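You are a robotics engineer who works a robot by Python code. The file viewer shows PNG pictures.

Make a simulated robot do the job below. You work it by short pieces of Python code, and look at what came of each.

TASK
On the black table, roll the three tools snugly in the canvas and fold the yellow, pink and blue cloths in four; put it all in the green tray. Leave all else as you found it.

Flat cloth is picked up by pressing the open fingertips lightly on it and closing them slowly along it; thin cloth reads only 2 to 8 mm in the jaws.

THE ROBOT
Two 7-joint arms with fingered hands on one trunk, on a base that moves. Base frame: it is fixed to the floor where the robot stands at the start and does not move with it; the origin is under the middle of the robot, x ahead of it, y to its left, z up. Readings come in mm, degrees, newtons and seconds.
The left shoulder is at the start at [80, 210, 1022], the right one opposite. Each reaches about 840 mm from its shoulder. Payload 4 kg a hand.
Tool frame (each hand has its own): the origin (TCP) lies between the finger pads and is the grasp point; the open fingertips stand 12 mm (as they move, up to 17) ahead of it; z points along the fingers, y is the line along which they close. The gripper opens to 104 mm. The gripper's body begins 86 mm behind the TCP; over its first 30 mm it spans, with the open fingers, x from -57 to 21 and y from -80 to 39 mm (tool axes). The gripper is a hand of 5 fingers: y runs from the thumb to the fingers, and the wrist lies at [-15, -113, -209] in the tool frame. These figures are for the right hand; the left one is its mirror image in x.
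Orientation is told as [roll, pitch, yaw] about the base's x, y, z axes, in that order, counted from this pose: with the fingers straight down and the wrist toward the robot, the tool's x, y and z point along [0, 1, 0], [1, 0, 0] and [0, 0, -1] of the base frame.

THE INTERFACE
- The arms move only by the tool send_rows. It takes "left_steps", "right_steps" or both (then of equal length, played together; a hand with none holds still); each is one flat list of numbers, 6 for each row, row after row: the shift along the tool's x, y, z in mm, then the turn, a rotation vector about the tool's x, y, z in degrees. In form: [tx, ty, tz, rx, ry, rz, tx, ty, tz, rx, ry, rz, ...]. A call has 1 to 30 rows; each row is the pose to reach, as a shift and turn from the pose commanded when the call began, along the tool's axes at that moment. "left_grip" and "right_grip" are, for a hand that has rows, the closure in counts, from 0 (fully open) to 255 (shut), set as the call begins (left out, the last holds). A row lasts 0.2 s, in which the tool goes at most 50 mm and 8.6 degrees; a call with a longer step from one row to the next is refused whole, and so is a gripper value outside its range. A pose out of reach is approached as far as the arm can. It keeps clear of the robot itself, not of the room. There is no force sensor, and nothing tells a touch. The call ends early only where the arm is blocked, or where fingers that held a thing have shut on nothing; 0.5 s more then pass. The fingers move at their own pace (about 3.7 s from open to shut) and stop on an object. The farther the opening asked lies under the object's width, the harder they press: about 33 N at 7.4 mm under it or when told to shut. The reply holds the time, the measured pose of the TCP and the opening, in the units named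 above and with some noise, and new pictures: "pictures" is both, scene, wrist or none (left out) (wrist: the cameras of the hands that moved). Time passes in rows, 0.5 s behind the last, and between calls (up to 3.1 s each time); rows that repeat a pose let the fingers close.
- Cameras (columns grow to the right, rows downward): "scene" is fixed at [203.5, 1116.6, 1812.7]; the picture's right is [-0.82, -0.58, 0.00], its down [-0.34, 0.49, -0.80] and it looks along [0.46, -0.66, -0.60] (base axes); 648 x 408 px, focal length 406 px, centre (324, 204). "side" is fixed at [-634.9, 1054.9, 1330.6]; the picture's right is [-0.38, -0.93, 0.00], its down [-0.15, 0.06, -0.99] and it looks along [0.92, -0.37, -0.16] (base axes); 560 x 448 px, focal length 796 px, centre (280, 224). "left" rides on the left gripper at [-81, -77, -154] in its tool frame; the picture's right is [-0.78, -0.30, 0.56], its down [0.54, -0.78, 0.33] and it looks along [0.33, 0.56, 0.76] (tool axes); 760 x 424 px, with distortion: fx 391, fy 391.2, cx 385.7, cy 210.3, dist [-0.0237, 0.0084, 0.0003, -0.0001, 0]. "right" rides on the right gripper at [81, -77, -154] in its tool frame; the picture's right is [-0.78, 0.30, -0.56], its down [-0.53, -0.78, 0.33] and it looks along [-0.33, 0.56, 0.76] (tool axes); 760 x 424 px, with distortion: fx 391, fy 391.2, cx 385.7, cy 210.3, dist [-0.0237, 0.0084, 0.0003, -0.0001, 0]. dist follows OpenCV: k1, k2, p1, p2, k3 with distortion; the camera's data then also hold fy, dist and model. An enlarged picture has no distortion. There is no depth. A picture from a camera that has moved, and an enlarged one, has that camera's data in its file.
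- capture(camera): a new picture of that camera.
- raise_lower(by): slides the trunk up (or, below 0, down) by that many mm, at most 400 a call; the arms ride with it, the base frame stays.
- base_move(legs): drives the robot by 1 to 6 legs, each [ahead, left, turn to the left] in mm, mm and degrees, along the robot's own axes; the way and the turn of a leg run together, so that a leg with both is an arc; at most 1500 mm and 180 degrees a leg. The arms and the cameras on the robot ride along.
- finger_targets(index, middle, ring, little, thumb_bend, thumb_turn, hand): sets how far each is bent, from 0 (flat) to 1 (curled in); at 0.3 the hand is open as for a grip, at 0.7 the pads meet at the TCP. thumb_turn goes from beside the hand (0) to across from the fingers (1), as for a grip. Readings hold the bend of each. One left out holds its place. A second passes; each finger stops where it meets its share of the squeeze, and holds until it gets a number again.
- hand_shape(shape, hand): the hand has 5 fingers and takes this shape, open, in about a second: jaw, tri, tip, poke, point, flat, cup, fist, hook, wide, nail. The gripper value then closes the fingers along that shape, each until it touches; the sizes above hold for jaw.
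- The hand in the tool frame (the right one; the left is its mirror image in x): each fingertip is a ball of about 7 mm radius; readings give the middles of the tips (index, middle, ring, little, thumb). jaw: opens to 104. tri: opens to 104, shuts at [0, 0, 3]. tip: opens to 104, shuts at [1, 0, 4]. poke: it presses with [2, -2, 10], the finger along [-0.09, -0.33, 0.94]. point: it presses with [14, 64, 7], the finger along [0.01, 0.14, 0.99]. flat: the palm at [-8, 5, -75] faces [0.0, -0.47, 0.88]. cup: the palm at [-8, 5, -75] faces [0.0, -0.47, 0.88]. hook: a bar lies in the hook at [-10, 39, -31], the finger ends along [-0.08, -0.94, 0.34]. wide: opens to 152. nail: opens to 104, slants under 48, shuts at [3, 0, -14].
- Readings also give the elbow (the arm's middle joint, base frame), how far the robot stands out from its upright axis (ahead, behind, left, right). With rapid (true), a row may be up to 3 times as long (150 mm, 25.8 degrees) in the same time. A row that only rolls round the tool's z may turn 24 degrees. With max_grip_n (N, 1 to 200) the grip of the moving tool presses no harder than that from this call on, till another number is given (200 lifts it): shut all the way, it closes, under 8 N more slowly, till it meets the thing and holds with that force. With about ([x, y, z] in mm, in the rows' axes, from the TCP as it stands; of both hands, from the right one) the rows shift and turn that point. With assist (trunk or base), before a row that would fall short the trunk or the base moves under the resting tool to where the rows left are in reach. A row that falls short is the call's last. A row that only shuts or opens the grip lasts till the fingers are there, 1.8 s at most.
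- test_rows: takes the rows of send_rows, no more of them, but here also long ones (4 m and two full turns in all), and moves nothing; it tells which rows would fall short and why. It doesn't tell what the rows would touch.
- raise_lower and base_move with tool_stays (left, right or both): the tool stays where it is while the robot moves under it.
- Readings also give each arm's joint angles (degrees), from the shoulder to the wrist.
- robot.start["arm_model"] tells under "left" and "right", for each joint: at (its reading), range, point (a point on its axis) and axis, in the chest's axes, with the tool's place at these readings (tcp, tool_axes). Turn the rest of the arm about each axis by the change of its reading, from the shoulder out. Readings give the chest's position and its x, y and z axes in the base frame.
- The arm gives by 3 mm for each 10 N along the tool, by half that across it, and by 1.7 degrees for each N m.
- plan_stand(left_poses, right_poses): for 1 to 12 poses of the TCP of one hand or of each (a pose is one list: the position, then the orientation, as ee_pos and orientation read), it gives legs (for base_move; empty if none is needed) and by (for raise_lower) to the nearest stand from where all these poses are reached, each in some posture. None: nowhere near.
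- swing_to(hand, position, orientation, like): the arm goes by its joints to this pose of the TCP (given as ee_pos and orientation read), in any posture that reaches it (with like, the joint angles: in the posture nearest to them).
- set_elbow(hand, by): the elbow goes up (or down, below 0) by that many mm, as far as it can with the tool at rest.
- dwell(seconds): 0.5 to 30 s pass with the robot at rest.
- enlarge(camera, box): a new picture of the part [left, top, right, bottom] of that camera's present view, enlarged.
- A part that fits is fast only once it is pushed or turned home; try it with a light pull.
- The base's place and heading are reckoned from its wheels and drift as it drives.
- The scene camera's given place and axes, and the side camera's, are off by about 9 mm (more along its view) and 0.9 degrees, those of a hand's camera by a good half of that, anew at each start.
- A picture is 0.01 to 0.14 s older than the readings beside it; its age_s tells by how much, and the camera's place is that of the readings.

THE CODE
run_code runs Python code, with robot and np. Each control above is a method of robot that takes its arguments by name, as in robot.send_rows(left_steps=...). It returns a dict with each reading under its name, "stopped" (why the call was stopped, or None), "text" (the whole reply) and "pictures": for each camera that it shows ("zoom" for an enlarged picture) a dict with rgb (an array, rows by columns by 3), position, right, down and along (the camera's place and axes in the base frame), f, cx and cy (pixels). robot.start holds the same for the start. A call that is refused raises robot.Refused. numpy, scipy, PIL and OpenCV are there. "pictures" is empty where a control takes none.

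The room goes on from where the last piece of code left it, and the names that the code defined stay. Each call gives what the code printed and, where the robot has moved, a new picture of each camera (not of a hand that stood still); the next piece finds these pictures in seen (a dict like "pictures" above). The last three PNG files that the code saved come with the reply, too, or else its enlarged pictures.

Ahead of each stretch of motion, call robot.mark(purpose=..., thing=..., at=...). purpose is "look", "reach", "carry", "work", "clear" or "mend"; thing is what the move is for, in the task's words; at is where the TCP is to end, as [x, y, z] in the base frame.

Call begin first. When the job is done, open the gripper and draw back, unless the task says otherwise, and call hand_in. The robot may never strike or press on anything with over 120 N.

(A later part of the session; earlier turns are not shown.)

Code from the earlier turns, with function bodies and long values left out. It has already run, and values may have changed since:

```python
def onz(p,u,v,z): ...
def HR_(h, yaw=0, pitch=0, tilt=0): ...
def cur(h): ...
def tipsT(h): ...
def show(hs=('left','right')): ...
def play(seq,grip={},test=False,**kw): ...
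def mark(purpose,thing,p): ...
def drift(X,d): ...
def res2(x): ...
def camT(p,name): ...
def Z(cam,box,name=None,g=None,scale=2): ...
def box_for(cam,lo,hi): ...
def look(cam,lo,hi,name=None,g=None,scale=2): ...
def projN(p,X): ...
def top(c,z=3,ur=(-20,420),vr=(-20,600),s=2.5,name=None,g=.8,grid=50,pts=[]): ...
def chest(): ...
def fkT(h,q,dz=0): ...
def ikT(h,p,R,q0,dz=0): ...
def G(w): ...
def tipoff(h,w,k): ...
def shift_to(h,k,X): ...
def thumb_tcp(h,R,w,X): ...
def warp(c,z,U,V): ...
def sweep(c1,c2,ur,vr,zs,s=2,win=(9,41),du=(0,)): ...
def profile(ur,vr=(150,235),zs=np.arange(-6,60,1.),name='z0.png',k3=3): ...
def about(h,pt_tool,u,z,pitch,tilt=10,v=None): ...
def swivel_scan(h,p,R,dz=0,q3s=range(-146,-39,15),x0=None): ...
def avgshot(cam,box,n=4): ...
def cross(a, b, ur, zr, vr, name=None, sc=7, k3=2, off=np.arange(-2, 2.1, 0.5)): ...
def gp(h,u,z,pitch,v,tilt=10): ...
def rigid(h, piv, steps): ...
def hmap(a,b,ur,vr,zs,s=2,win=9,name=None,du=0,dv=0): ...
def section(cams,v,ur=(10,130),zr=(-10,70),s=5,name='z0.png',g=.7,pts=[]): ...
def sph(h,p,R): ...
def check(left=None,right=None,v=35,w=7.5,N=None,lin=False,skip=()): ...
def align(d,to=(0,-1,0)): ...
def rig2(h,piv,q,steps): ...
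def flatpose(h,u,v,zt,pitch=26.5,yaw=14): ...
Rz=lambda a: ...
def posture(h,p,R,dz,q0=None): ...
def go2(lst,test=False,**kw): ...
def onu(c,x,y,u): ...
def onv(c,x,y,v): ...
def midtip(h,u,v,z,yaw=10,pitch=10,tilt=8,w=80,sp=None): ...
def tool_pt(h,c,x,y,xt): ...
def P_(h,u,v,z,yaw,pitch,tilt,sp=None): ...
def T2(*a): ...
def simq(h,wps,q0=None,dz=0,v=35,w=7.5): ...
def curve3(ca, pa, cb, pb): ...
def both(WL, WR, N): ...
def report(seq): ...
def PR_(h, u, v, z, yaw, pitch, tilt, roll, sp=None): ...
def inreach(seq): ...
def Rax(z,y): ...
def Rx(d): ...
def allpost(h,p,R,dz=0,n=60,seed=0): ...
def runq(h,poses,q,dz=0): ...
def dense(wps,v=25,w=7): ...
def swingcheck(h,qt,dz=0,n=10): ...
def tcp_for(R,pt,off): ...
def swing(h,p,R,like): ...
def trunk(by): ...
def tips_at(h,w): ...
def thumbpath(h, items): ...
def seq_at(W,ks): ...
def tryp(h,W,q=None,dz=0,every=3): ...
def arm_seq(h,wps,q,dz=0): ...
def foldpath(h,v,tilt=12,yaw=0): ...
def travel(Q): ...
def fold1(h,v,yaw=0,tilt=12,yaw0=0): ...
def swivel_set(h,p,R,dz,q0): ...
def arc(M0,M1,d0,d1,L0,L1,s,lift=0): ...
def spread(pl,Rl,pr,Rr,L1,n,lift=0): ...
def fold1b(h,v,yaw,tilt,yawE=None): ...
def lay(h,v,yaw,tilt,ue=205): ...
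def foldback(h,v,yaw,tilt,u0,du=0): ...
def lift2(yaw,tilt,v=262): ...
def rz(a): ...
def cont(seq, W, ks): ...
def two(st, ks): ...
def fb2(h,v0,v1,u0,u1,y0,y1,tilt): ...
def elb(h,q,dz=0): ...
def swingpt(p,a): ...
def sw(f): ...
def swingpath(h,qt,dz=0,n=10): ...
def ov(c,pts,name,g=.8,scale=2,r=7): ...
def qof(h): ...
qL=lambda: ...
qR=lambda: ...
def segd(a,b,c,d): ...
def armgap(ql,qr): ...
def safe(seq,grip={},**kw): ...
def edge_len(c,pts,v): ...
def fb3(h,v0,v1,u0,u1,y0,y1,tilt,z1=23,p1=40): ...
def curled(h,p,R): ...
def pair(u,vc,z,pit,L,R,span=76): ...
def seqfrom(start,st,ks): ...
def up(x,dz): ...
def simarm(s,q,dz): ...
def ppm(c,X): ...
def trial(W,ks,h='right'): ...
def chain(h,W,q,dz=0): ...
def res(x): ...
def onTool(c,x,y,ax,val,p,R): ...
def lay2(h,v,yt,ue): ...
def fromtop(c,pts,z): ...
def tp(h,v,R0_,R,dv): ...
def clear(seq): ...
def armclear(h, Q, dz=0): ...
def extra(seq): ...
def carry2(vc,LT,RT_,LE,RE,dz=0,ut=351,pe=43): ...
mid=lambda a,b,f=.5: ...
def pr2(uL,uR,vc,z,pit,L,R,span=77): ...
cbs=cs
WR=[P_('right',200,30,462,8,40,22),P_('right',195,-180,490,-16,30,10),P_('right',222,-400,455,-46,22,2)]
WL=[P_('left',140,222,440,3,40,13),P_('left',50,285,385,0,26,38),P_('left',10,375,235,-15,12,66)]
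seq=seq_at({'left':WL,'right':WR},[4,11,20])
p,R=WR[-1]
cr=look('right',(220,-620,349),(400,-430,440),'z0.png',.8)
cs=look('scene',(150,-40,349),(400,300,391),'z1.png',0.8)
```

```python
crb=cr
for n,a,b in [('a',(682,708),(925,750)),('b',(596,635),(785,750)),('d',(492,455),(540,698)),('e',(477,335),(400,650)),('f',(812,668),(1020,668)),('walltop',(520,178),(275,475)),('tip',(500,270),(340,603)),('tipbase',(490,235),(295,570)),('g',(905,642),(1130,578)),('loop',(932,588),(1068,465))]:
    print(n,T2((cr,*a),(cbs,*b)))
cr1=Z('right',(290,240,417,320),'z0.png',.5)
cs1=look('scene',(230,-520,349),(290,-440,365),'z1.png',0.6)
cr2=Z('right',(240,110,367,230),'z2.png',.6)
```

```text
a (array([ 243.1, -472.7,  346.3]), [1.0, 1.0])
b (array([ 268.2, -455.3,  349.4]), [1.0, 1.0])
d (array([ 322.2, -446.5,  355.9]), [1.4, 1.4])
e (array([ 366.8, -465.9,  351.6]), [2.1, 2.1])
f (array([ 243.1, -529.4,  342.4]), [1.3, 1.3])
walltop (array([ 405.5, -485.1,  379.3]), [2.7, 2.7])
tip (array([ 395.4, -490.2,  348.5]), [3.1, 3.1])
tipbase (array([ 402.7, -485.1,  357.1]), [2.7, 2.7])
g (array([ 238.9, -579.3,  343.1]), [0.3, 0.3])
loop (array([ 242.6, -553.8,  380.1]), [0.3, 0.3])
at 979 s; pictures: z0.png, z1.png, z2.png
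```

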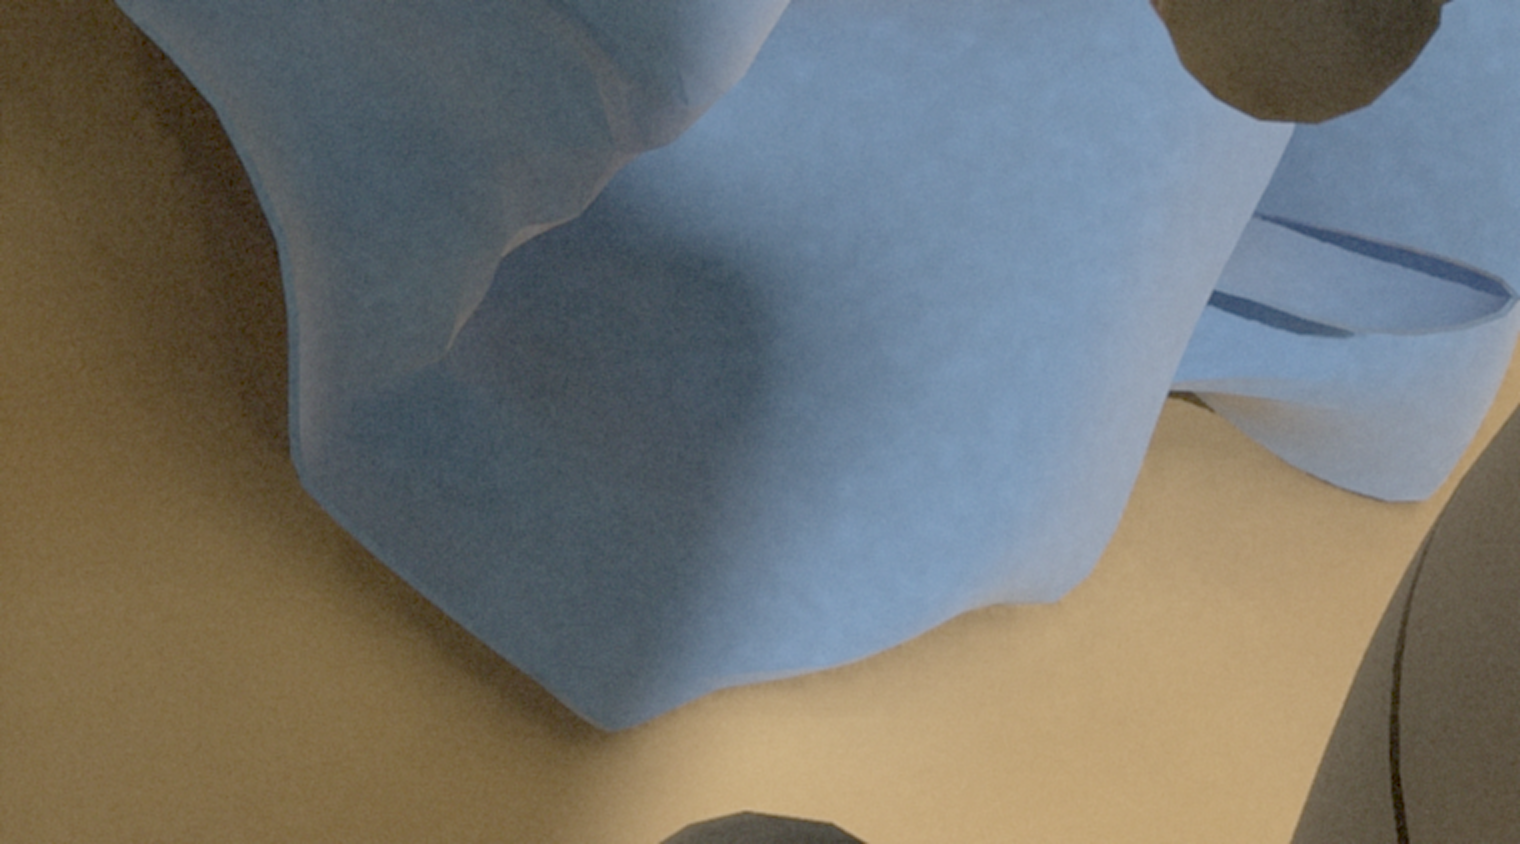

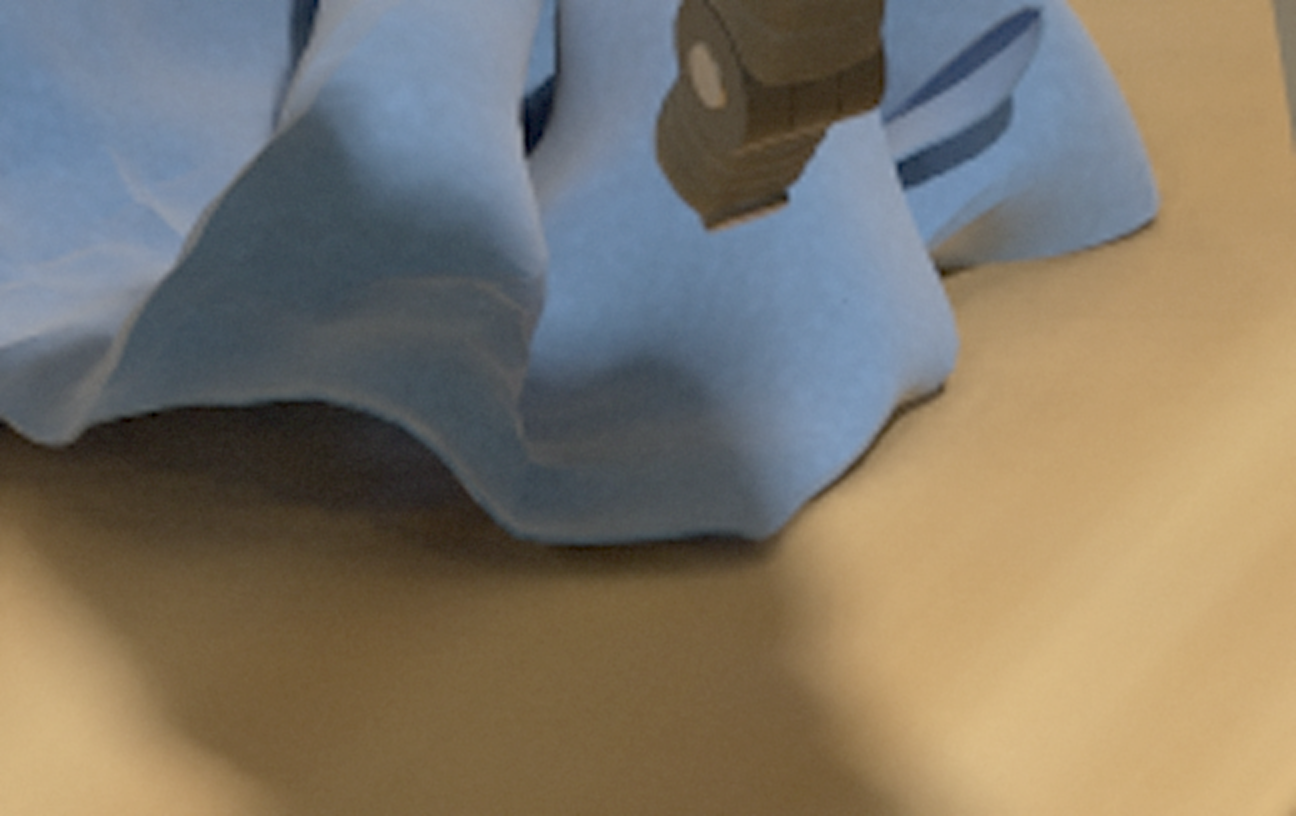

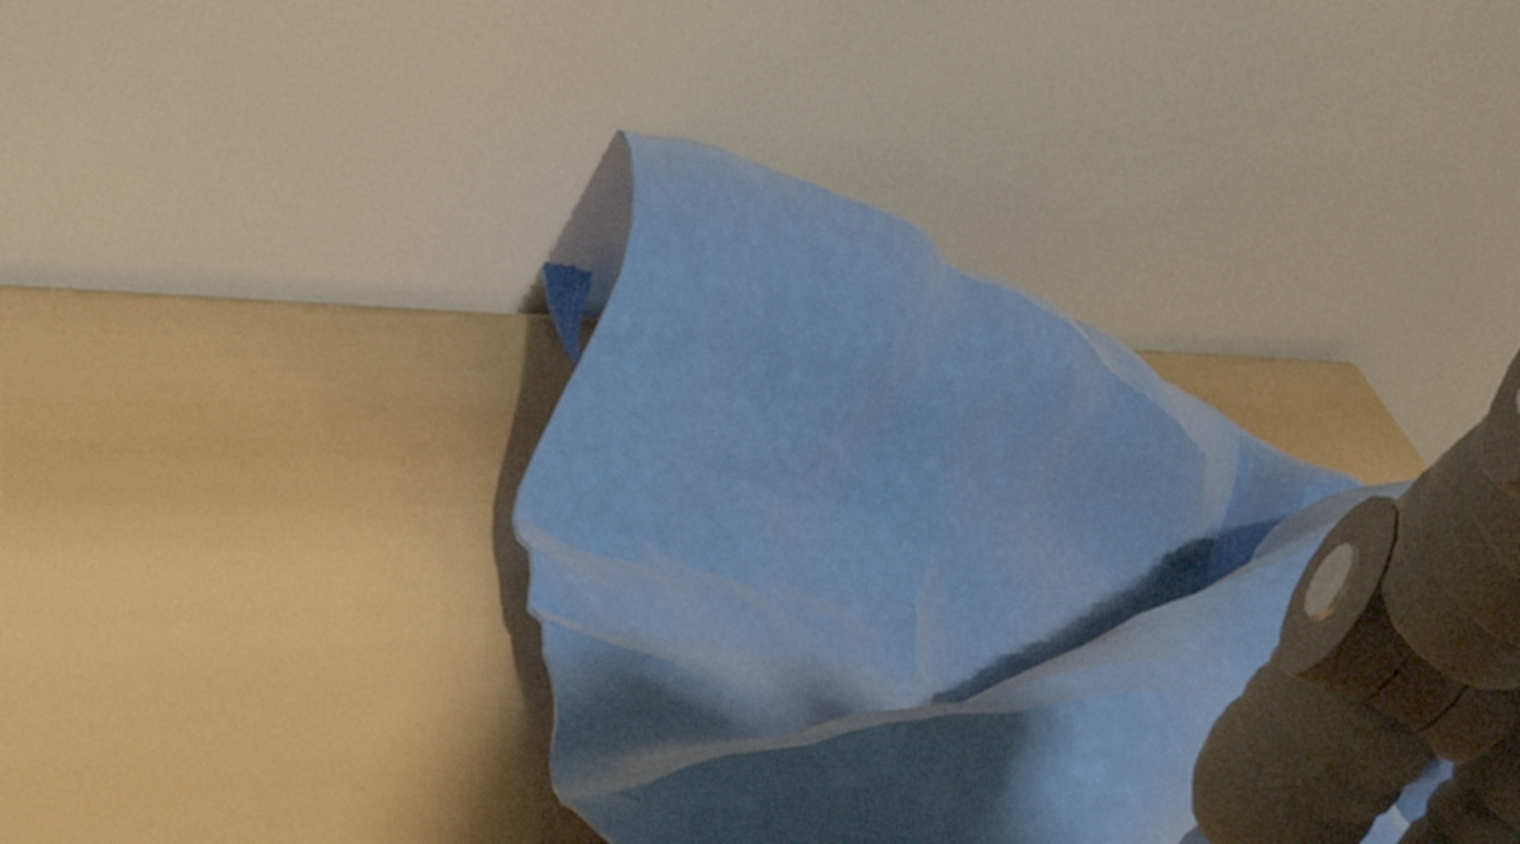

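```python
print('shoulder',fkT('right',qR(),0)[2][1].round())
for p in[(325,-462,360),(340,-468,358),(310,-480,372)]:
    for R in[(-20,0,-30),(-20,0,-45),(-20,10,-30),(-20,10,-45),(-20,20,-30),(-35,0,-20),(-35,10,-20),(-35,10,-35),(-35,20,-10),(-50,10,0),(-50,20,0),(-50,0,-10),(-70,10,10),(-90,0,30),(-90,0,45)]:
        m=arm_seq('right',[cur('right'),P_('right',*p,*R)],qR(),0)
        print(p,R,m[0],m[1])
# ridge lines
print('ridge1',curve3(crb,[(500,455),(560,437),(620,423),(680,408),(740,385)],cbs,[(540,698),(570,645),(610,585),(650,540),(680,470),(705,380),(740,305),(810,240)]))
print('ridge2',curve3(crb,[(640,595),(660,568),(700,540),(730,505),(760,470)],cbs,[(790,700),(785,660),(800,620),(795,560),(790,510),(802,440),(805,300)]))
print('rim',curve3(crb,[(520,478),(560,520),(588,570)],cbs,[(555,688),(620,679),(690,677),(740,700),(785,750)]))
```

```text
shoulder [-262.   -9.  602.]
(325, -462, 360) (-20, 0, -30) (2, np.float64(8.6), 489, 15) [ 33.  83.  13.   4. -35. -42. -14.]
(325, -462, 360) (-20, 0, -45) (2, np.float64(5.1), 486, 16) [ 29.  80.   5.   4. -49. -42.  -3.]
(325, -462, 360) (-20, 10, -30) (19, np.float64(0.0), 485, 13) [ 31.  72.  16.  21. -32. -40. -16.]
(325, -462, 360) (-20, 10, -45) (18, np.float64(0.0), 484, 13) [ 28.  70.   8.  20. -52. -39.   0.]
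(325, -462, 360) (-20, 20, -30) (32, np.float64(0.0), 482, 8) [ 29.  63.  19.  35. -29. -33. -18.]
(325, -462, 360) (-35, 0, -20) (2, np.float64(21.6), 491, 24) [ 33.  84.  16.   4. -37. -47.   3.]
(325, -462, 360) (-35, 10, -20) (3, np.float64(0.0), 487, 21) [ 33.  81.  15.   5. -42. -41.   9.]
(325, -462, 360) (-35, 10, -35) (2, np.float64(7.1), 486, 17) [ 28.  80.   7.   4. -56. -44.  21.]
(325, -462, 360) (-35, 20, -10) (28, np.float64(0.0), 484, 10) [ 30.  68.  25.  30. -26. -38.  -8.]
(325, -462, 360) (-50, 10, 0) (5, np.float64(0.0), 488, 20) [ 35.  81.  24.   7. -37. -43.  19.]
(325, -462, 360) (-50, 20, 0) (27, np.float64(0.0), 484, 10) [ 29.  68.  27.  29. -37. -39.  14.]
(325, -462, 360) (-50, 0, -10) (2, np.float64(27.6), 491, 21) [ 34.  84.  18.   4. -39. -50.  20.]
(325, -462, 360) (-70, 10, 10) (8, np.float64(0.0), 487, 19) [ 33.  79.  25.  10. -48. -46.  46.]
(325, -462, 360) (-90, 0, 30) (18, np.float64(0.0), 486, 12) [ 31.  75.  34.  21. -48. -48.  64.]
(325, -462, 360) (-90, 0, 45) (34, np.float64(0.0), 484, 8) [ 25.  66.  46.  37. -36. -38.  53.]
(340, -468, 358) (-20, 0, -30) (2, np.float64(20.5), 490, 24) [ 33.  82.  13.   4. -34. -40. -13.]
(340, -468, 358) (-20, 0, -45) (2, np.float64(17.2), 487, 21) [ 29.  80.   4.   4. -49. -39.  -2.]
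(340, -468, 358) (-20, 10, -30) (2, np.float64(0.0), 486, 22) [ 33.  81.  13.   4. -37. -33.  -7.]
(340, -468, 358) (-20, 10, -45) (2, np.float64(1.0), 484, 22) [ 29.  78.   3.   4. -56. -34.  12.]
(340, -468, 358) (-20, 20, -30) (23, np.float64(0.0), 483, 12) [ 30.  68.  18.  25. -34. -29. -12.]
(340, -468, 358) (-35, 0, -20) (2, np.float64(33.3), 491, 17) [ 33.  83.  14.   4. -37. -44.   4.]
(340, -468, 358) (-35, 10, -20) (2, np.float64(11.6), 488, 17) [ 33.  82.  14.   4. -42. -38.  11.]
(340, -468, 358) (-35, 10, -35) (2, np.float64(19.2), 487, 22) [ 29.  79.   6.   4. -55. -41.  22.]
(340, -468, 358) (-35, 20, -10) (17, np.float64(0.0), 485, 14) [ 33.  73.  23.  19. -30. -33.  -2.]
(340, -468, 358) (-50, 10, 0) (2, np.float64(10.5), 489, 16) [ 35.  82.  22.   4. -37. -39.  21.]
(340, -468, 358) (-50, 20, 0) (15, np.float64(0.0), 485, 14) [ 32.  73.  24.  18. -40. -35.  21.]
(340, -468, 358) (-50, 0, -10) (2, np.float64(39.0), 492, 20) [ 34.  84.  17.   4. -39. -47.  21.]
(340, -468, 358) (-70, 10, 10) (2, np.float64(8.9), 488, 16) [ 34.  82.  22.   4. -49. -42.  51.]
(340, -468, 358) (-90, 0, 30) (2, np.float64(0.6), 487, 20) [ 35.  82.  29.   4. -51. -42.  74.]
(340, -468, 358) (-90, 0, 45) (26, np.float64(0.0), 485, 10) [ 28.  69.  44.  28. -40. -34.  58.]
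(310, -480, 372) (-20, 0, -30) (2, np.float64(6.1), 490, 17) [ 35.  84.  14.   4. -33. -43. -17.]
(310, -480, 372) (-20, 0, -45) (2, np.float64(0.8), 487, 19) [ 31.  81.   6.   4. -47. -42.  -6.]
(310, -480, 372) (-20, 10, -30) (21, np.float64(0.0), 487, 13) [ 33.  72.  17.  24. -29. -41. -22.]
(310, -480, 372) (-20, 10, -45) (22, np.float64(0.0), 484, 11) [ 29.  69.  10.  25. -48. -39.  -7.]
(310, -480, 372) (-20, 20, -30) (34, np.float64(0.0), 483, 9) [ 31.  63.  20.  37. -25. -35. -24.]
(310, -480, 372) (-35, 0, -20) (2, np.float64(19.4), 493, 23) [ 35.  85.  16.   4. -36. -48.   0.]
(310, -480, 372) (-35, 10, -20) (8, np.float64(0.0), 489, 20) [ 34.  80.  17.  10. -39. -43.   3.]
(310, -480, 372) (-35, 10, -35) (2, np.float64(2.7), 488, 23) [ 31.  81.   7.   4. -54. -44.  18.]
(310, -480, 372) (-35, 20, -10) (29, np.float64(0.0), 486, 11) [ 32.  68.  26.  32. -23. -39. -12.]
(310, -480, 372) (-50, 10, 0) (8, np.float64(0.0), 490, 21) [ 37.  81.  25.  10. -35. -44.  14.]
(310, -480, 372) (-50, 20, 0) (28, np.float64(0.0), 486, 11) [ 31.  69.  28.  31. -33. -40.   9.]
(310, -480, 372) (-50, 0, -10) (2, np.float64(25.6), 494, 28) [ 36.  85.  19.   4. -38. -50.  17.]
(310, -480, 372) (-70, 10, 10) (11, np.float64(0.0), 489, 19) [ 34.  79.  26.  14. -45. -47.  41.]
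(310, -480, 372) (-90, 0, 30) (20, np.float64(0.0), 487, 11) [ 32.  75.  35.  22. -46. -49.  60.]
(310, -480, 372) (-90, 0, 45) (36, np.float64(0.0), 485, 8) [ 27.  67.  47.  38. -33. -39.  48.]
ridge1 [[324.2, -451.2, 353.4, 0.9], [333.7, -480.9, 346.6, 0.0], [328.6, -493.5, 358.6, 0.0], [334.3, -525.1, 355.8, 0.0], [333.9, -544.7, 367.0, 0.0]]
ridge2 [[275.1, -473.3, 352.0, 0.9], [287.5, -498.9, 338.8, 0.9], [289.4, -508.0, 349.6, 0.0], [308.9, -551.3, 331.2, 0.0], [319.1, -572.2, 334.6, 0.0]]
rim [[313.5, -448.4, 359.1, 0.0], [296.9, -450.1, 363.1, 0.0], [280.7, -449.2, 364.3, 0.0]]
at 979 s; pictures: none, as the robot has not moved
```

```python
for o in[(-22,16,-28),(-22,14,-22),(-20,18,-18),(-24,18,-24)]:
    Rg=HR_('right',*o);w=42
    pg=tcp_for(Rg,(314,-461,359),tips_at('right',w)[2])
    W=[(pg+[-22,8,55],Rg),(pg,Rg)]
    m=arm_seq('right',[cur('right')]+W,qR(),0)
    S=sph('right',pg,Rg)
    print(o,pg.round(1),m[0],m[1],'tips',[(pg+Rg@t).round().tolist() for t in tips_at('right',w)],'wall',(400-S[0][:,0]-S[1]).min().round(),'shelf',(S[0][:,2]-S[1]-349).round()[[3,4,5,8,10,11]],'pip',(pg+Rg@[-9,48,-32]).round())
```

```text
(-22, 16, -28) [ 339.7 -469.9  369.5] (16, np.float64(0.0), 494, 8) [ 32.  73.  16.  19. -34. -34. -10.] tips [[369.0, -475.0, 370.0], [361.0, -489.0, 378.0], [314.0, -461.0, 359.0]] wall 18.0 shelf [126.  89.  75.  59.  44.  22.] pip [ 377. -477.  414.]
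(-22, 14, -22) [ 339.9 -470.2  368.7] (10, np.float64(0.0), 495, 9) [ 34.  78.  18.  12. -27. -35. -16.] tips [[369.0, -475.0, 369.0], [361.0, -490.0, 375.0], [314.0, -461.0, 359.0]] wall 18.0 shelf [138.  97.  80.  57.  49.  24.] pip [ 377. -481.  412.]
(-20, 18, -18) [ 339.4 -469.3  370.7] (18, np.float64(0.0), 494, 8) [ 34.  74.  23.  20. -15. -35. -28.] tips [[369.0, -472.0, 373.0], [361.0, -488.0, 378.0], [314.0, -461.0, 359.0]] wall 23.0 shelf [132.  93.  78.  58.  48.  24.] pip [ 373. -480.  417.]
(-24, 18, -24) [ 338.9 -470.8  370.6] (18, np.float64(0.0), 494, 8) [ 32.  72.  18.  21. -31. -34. -11.] tips [[368.0, -476.0, 372.0], [359.0, -491.0, 379.0], [314.0, -461.0, 359.0]] wall 21.0 shelf [126.  89.  75.  59.  45.  23.] pip [ 373. -481.  417.]
at 979 s; pictures: none, as the robot has not moved
```

```python
cs2=look('scene',(250,-620,349),(400,-430,440),'z0.png',0.7)
cr3=Z('right',(265,170,440,290),'z1.png',.6)
```

```text
at 979 s; pictures: z0.png, z1.png
```

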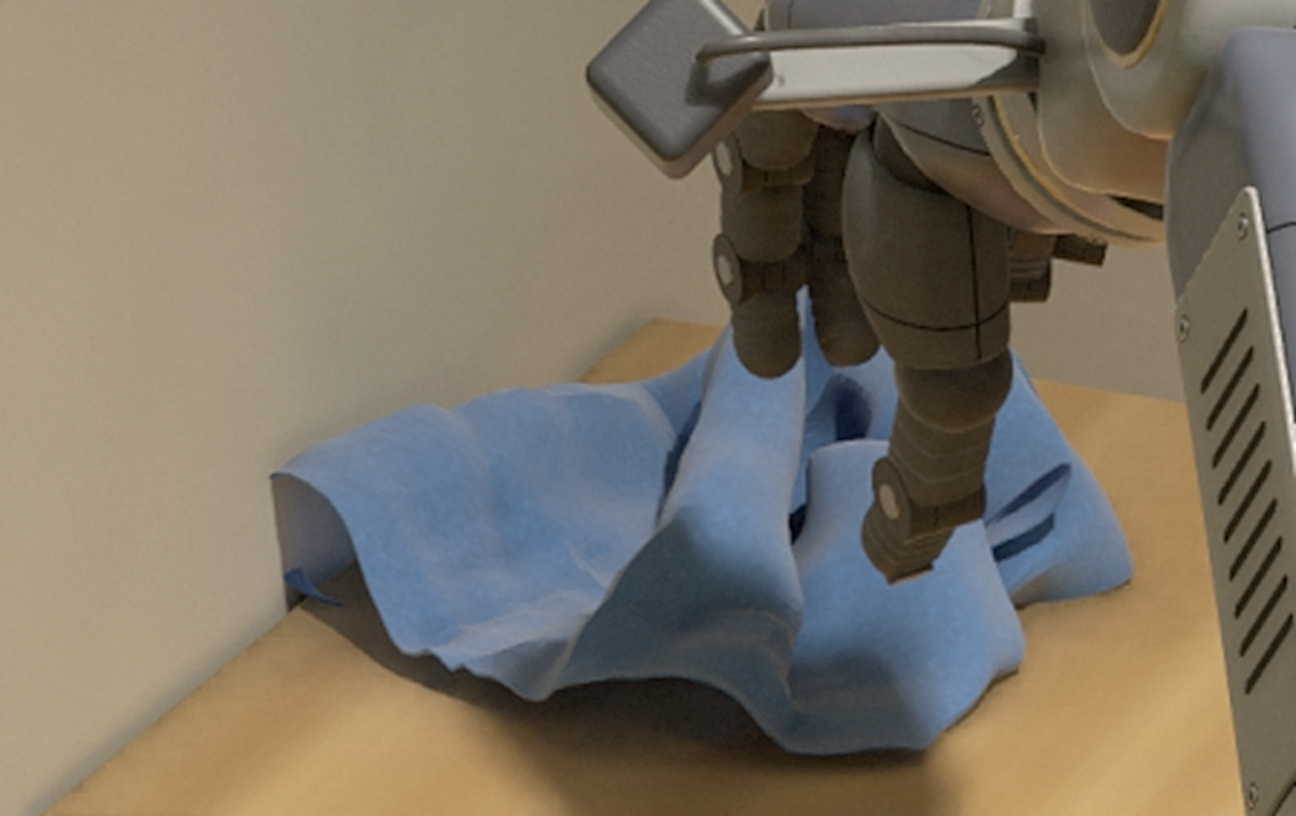

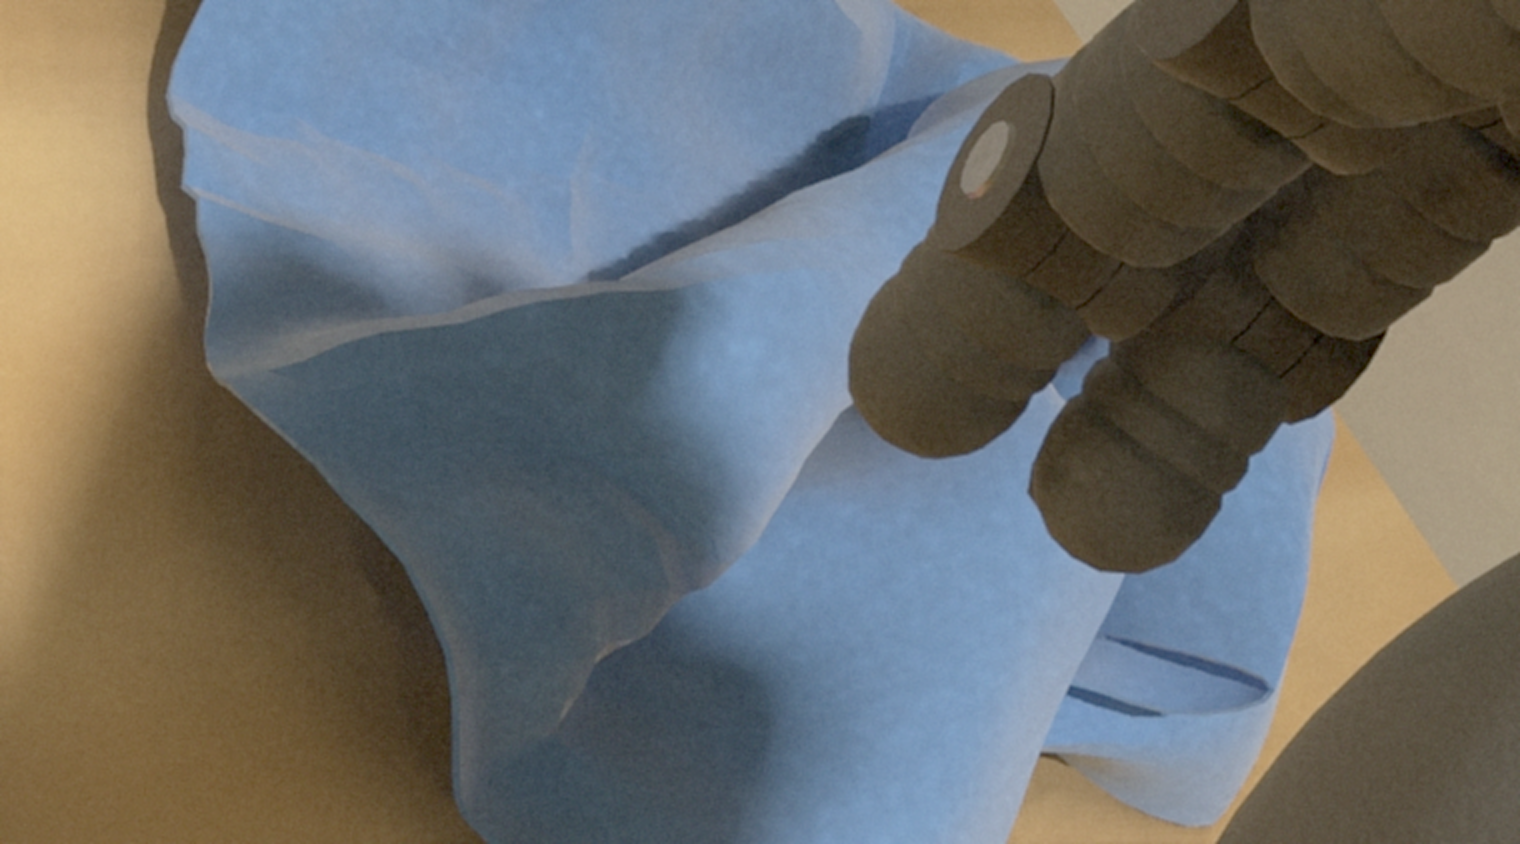

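```python
print('shadow',curve3(cr3,[(690,295),(665,360),(690,425),(735,490),(735,550)],cs2,[(672,518),(695,550),(740,565),(775,580),(798,605)]))
for n,a,b in [('wrinkle',(690,590),(800,622)),('wr2',(598,660),(783,660)),('wr3',(560,720),(787,695)),('crease end',(588,275),(658,525)),('crease top',(865,118),(697,405)),('lobe corner',(1052,385),(812,458)),('left wr',(585,150),(568,545)),('e',(172,100),(410,652)),('e2',(183,188),(450,668)),('d',(215,375),(540,698))]:
    print(n,T2((cr3,*a),(cs2,*b)))
# index tip as a check of the two cameras
print(T2((cr3,935,372),(cs2,767,343)),tipsT('right')[0],T2((cr3,1122,485),(cs2,848,332)),tipsT('right')[1])
```

```text
shadow [[315.2, -502.3, 375.5, 0.0], [305.4, -489.9, 377.1, 0.0], [298.9, -493.6, 372.2, 0.0], [292.5, -501.9, 366.0, 0.0], [285.4, -498.2, 364.3, 0.0]]
wrinkle (array([ 281.9, -492.4,  360.9]), [1.5, 1.5])
wr2 (array([ 275.9, -472.1,  361.7]), [0.9, 0.9])
wr3 (array([ 272.8, -468. ,  356. ]), [0.5, 0.5])
crease end (array([ 308.1, -474.6,  387. ]), [3.2, 3.2])
crease top (array([ 334.6, -548.6,  381.1]), [3.3, 3.3])
lobe corner (array([ 296.5, -548.2,  377.9]), [6.3, 6.3])
left wr (array([ 355.9, -528.4,  352. ]), [1.1, 1.1])
e (array([ 363.2, -463.2,  353.1]), [2.4, 2.4])
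e2 (array([ 350.3, -458.3,  353.2]), [1.7, 1.7])
d (array([ 322.8, -447.8,  355.2]), [1.3, 1.3])
(array([ 252. , -422.7,  455.8]), [0.2, 0.2]) [ 247.8 -413.8  463.3] (array([ 239.3, -435.2,  455.9]), [0.7, 0.7]) [ 236.5 -427.2  461.7]
at 979 s; pictures: none, as the robot has not moved
```

```python
for o in[(-15,12,-20),(-15,14,-16),(-18,12,-22)]:
    Rg=HR_('right',*o);pg=np.array([308,-475,371.]);w=46
    W=[(pg-40*Rg[:,2],Rg),(pg,Rg)]
    m=arm_seq('right',[cur('right')]+W,qR(),0);print(o,m[0],m[1],[(pg+Rg@t).round().tolist() for t in tips_at('right',w)])
Rg=HR_('right',-15,13,-18)
s=trial([(pg-62*Rg[:,2]+[-22,22,0],HR_('right',-24,15,-12)),(pg-30*Rg[:,2],Rg)],[5,9])
mark('reach','blue cloth: a ridge near its hem',pg)
safe(s);show(['right'])
cr=look('right',pg-[60,60,25],pg+[60,50,40],'z0.png',.6)
cs=look('scene',pg-[70,60,25],pg+[70,50,60],'z1.png',.6)
```

```text
(-15, 12, -20) (23, np.float64(0.0), 495, 8) [ 36.  72.  23.  26. -11. -45. -39.] [[340.0, -476.0, 371.0], [334.0, -492.0, 377.0], [279.0, -468.0, 362.0]]
(-15, 14, -16) (23, np.float64(0.0), 495, 8) [ 37.  73.  25.  26.  -6. -45. -43.] [[340.0, -476.0, 372.0], [334.0, -492.0, 377.0], [279.0, -468.0, 361.0]]
(-18, 12, -22) (25, np.float64(0.0), 495, 8) [ 34.  71.  22.  27. -17. -44. -33.] [[339.0, -478.0, 370.0], [333.0, -493.0, 377.0], [279.0, -467.0, 362.0]]
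(30, np.float64(0.0), 489, 5) [[29.0, 66.0, 25.0, 53.0, -13.0, -62.0, -29.0], [34.0, 72.0, 24.0, 33.0, -9.0, -51.0, -40.0]]
rows 9 span 840 904 {}
max step 15.0
right t 981.1 pos [ 305.4 -465.2  398.9] err [ 1.2 -0.8  0.1] rot err [-0.1  0.2  0.1] open 43.6 elbow [ -28. -158.  493.] q [ 35.  72.  23.  32.  -8. -51. -40.]
at 981 s; pictures: scene, right, side, z0.png, z1.png
```

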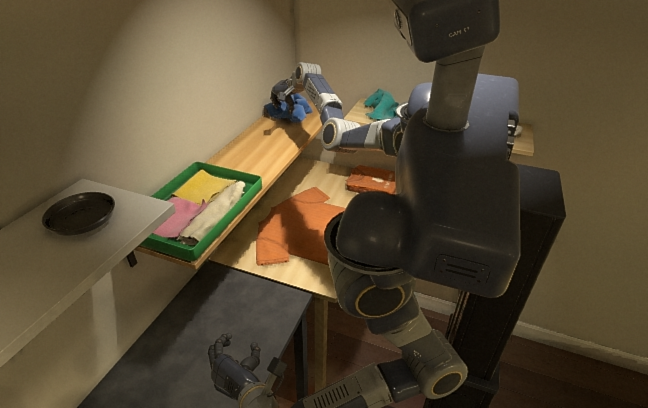

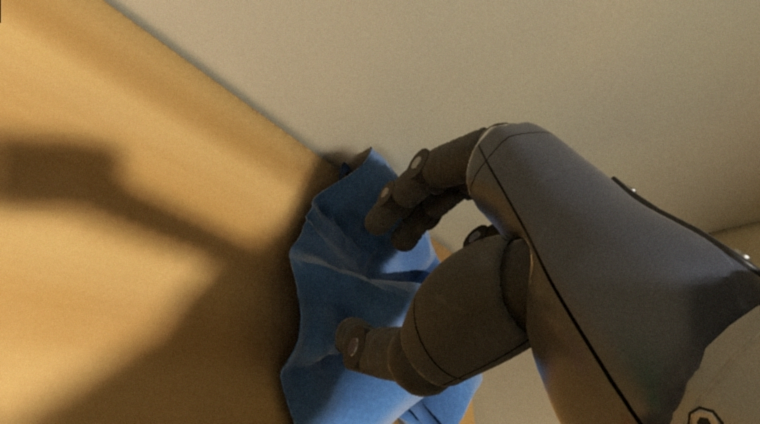

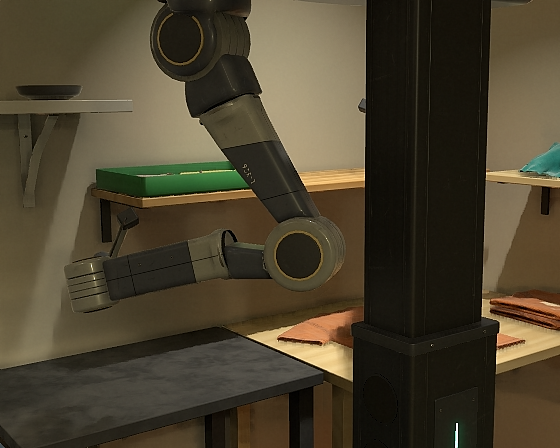

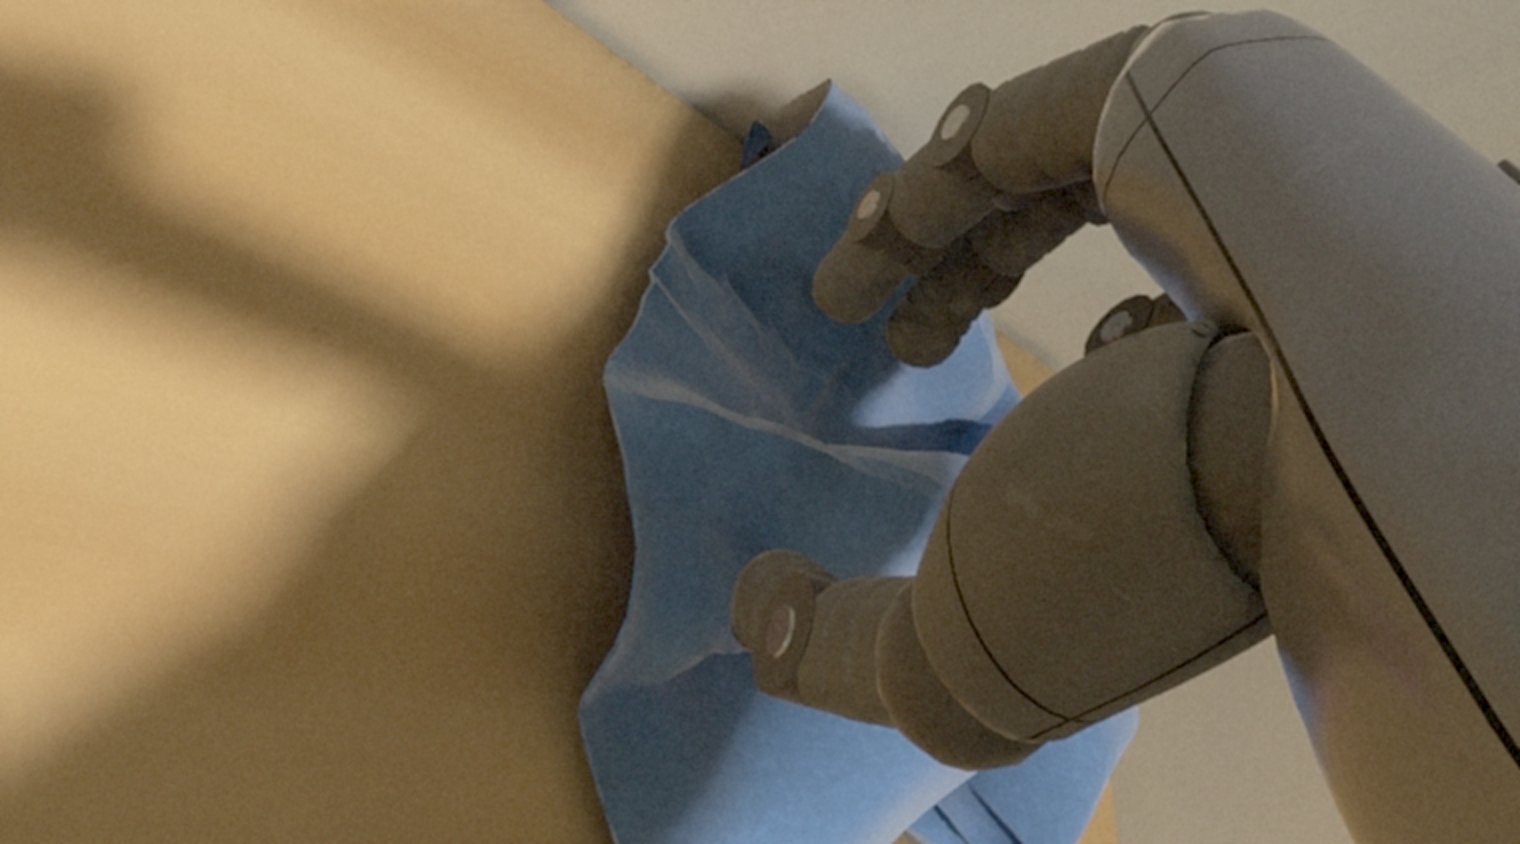

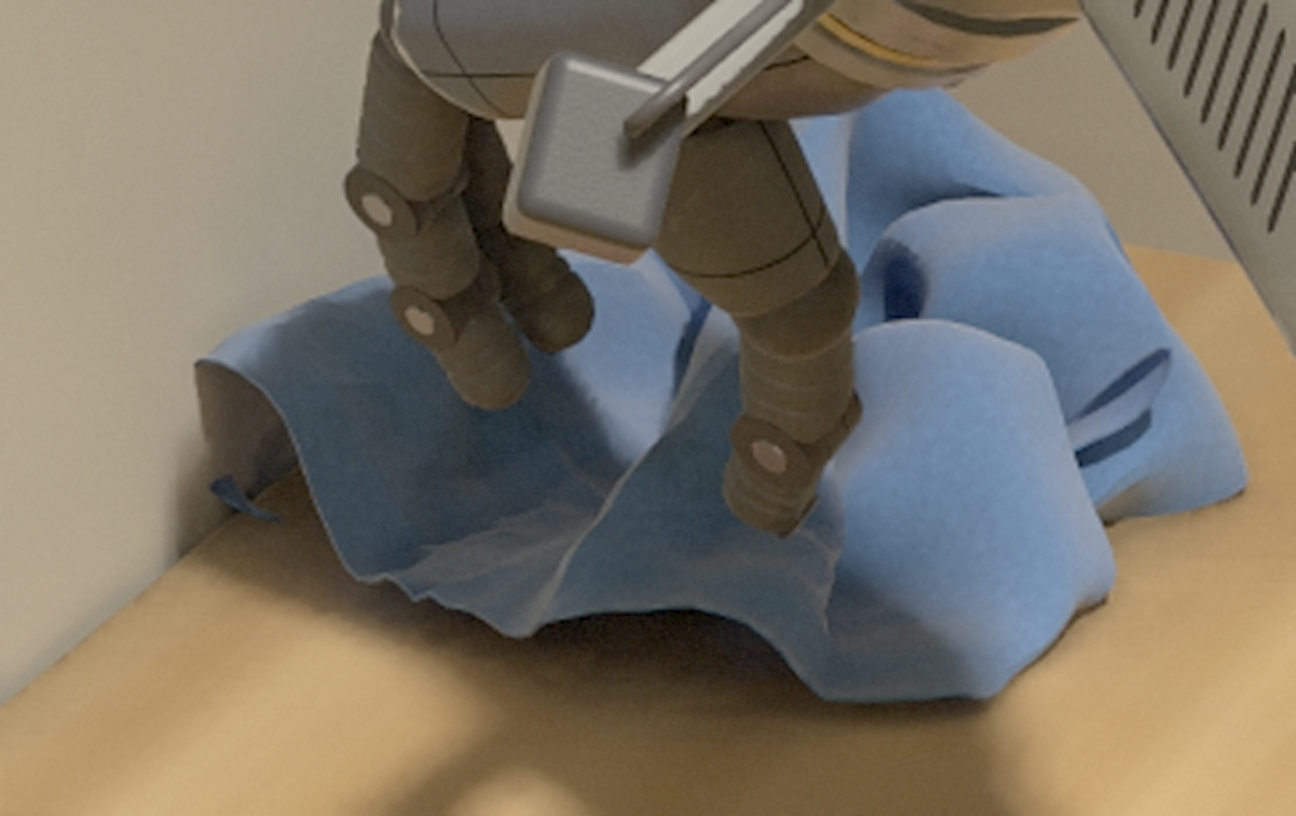

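```python
for n,a,b in [('d',(604,375),(215,375)),('e',(670,230),(172,100)),('e2',(650,272),(183,188)),('wr2',(715,653),(598,660)),('b',(581,712),(457,800)),('ridge x',(825,445),(590,282))]:
    print(n,T2((cr,*a),(cr3,*b)))
print('ridge',curve3(cr,[(650,385),(700,403),(750,425),(800,437),(860,448),(930,455)],cr3,[(215,375),(290,350),(380,325),(460,315),(530,295),(600,285),(680,255),(760,215),(850,172),(920,125)]))
print('rim',curve3(cr,[(615,420),(628,490),(635,560),(622,630),(595,680)],cr3,[(215,375),(260,410),(320,470),(390,545),(435,620),(453,700),(457,800)]))
tp_=[pg+Rg@t for t in tips_at('right',44)]
pts=[(pg,(255,255,255))]+[(t,c) for t,c in zip(tp_,[(255,0,0),(0,255,0),(255,255,0)])]
ov(cr,pts,'z0.png',.6);ov(cs,pts,'z1.png',.6)
```

```text
d (array([ 310.8, -429.8,  375.7]), [0.0, 0.0])
e (array([ 458.9, -568.9,  242.3]), [0.4, 0.4])
e2 (array([ 203.5, -282.2,  544.6]), [0.4, 0.4])
wr2 (array([ 273.4, -464.2,  369.9]), [0.6, 0.6])
b (array([ 261.7, -436.5,  370.4]), [0.1, 0.1])
ridge x (array([ 306. , -466.8,  392.7]), [0.5, 0.5])
ridge [[309.2, -434.8, 381.1, 0.0], [299.9, -429.3, 397.7, 0.0], [295.7, -432.4, 404.7, 0.0], [297.1, -443.4, 405.0, 0.0], [309.2, -479.4, 390.9, 0.0], [307.6, -487.2, 401.2, 0.0]]
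rim [[296.7, -420.7, 389.6, 0.0], [285.9, -421.4, 392.7, 0.0], [270.0, -406.1, 411.5, 0.0], [250.7, -366.5, 453.0, 0.0], [244.1, -349.5, 470.3, 0.0]]
at 981 s; pictures: z0.png, z1.png
```

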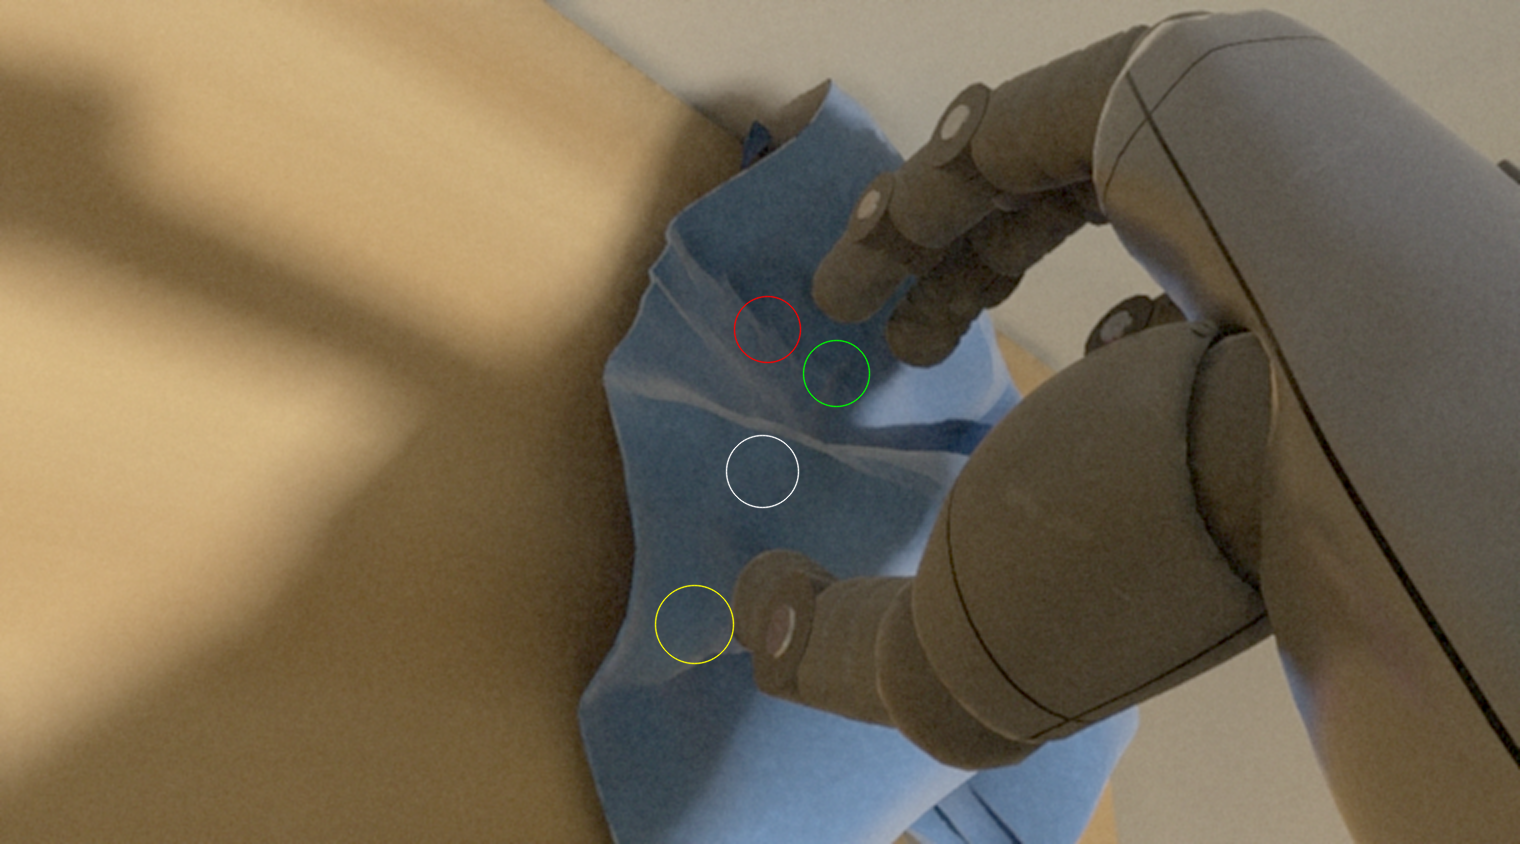

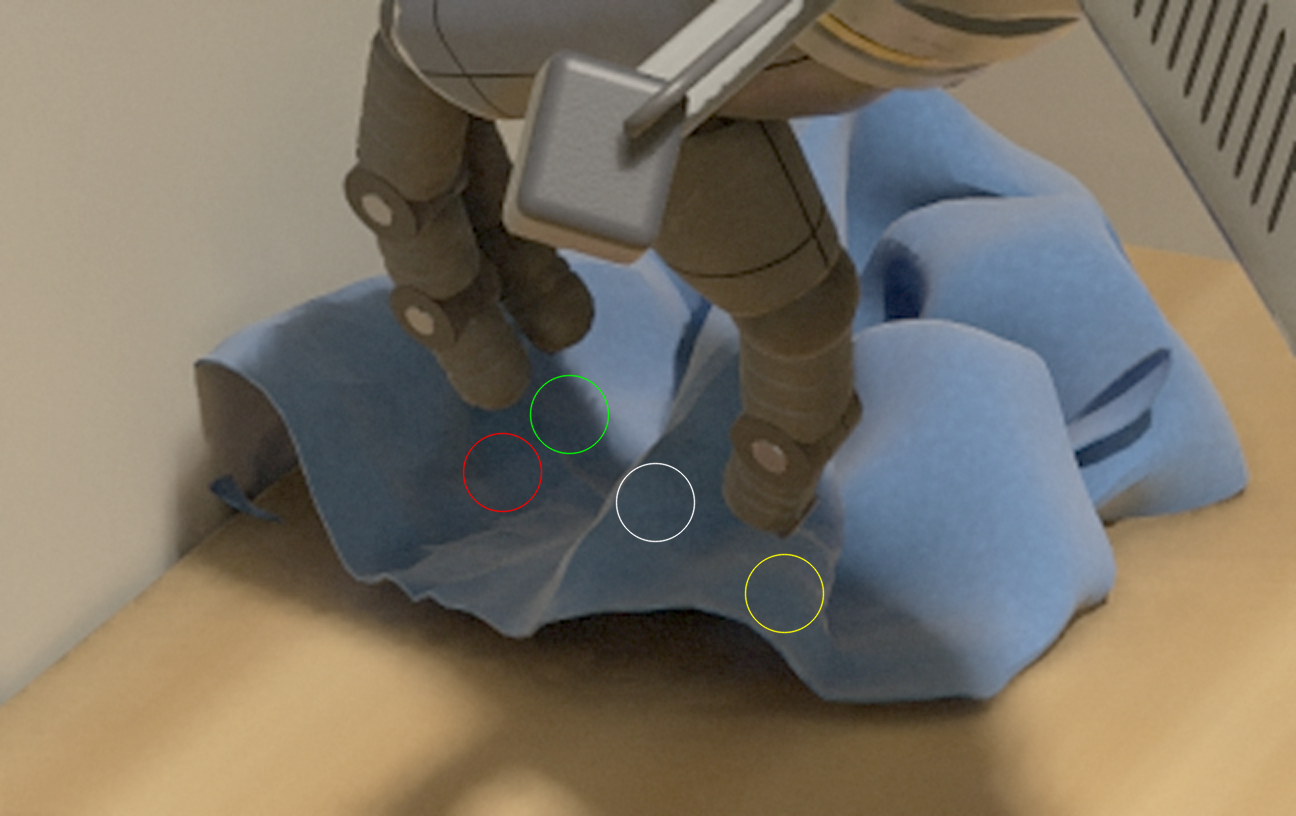

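```python
pg2=pg+[2,2,0]
s=seq_at({'right':[(pg2,Rg)]},[4]);safe(s)
play({'right':[cur('right')]},{'right':255},max_grip_n=20);show(['right']);print(tipsT('right')[[0,1,4]].round(1))
cr=look('right',pg-[60,60,25],pg+[60,50,40],'z0.png',.6)
cs=look('scene',pg-[70,60,25],pg+[70,50,60],'z1.png',.6)
```

```text
right t 985.6 pos [ 310.8 -473.4  371.3] err [ 0.8 -0.4  0.3] rot err [-0.2  0.1  0.1] open 0.0 elbow [ -31. -166.  495.] q [ 36.  73.  23.  25.  -8. -45. -40.]
[[ 315.1 -465.7  364.9]
 [ 308.8 -482.2  369.6]
 [ 303.9 -472.4  365.7]]
at 986 s; pictures: scene, right, side, z0.png, z1.png
```

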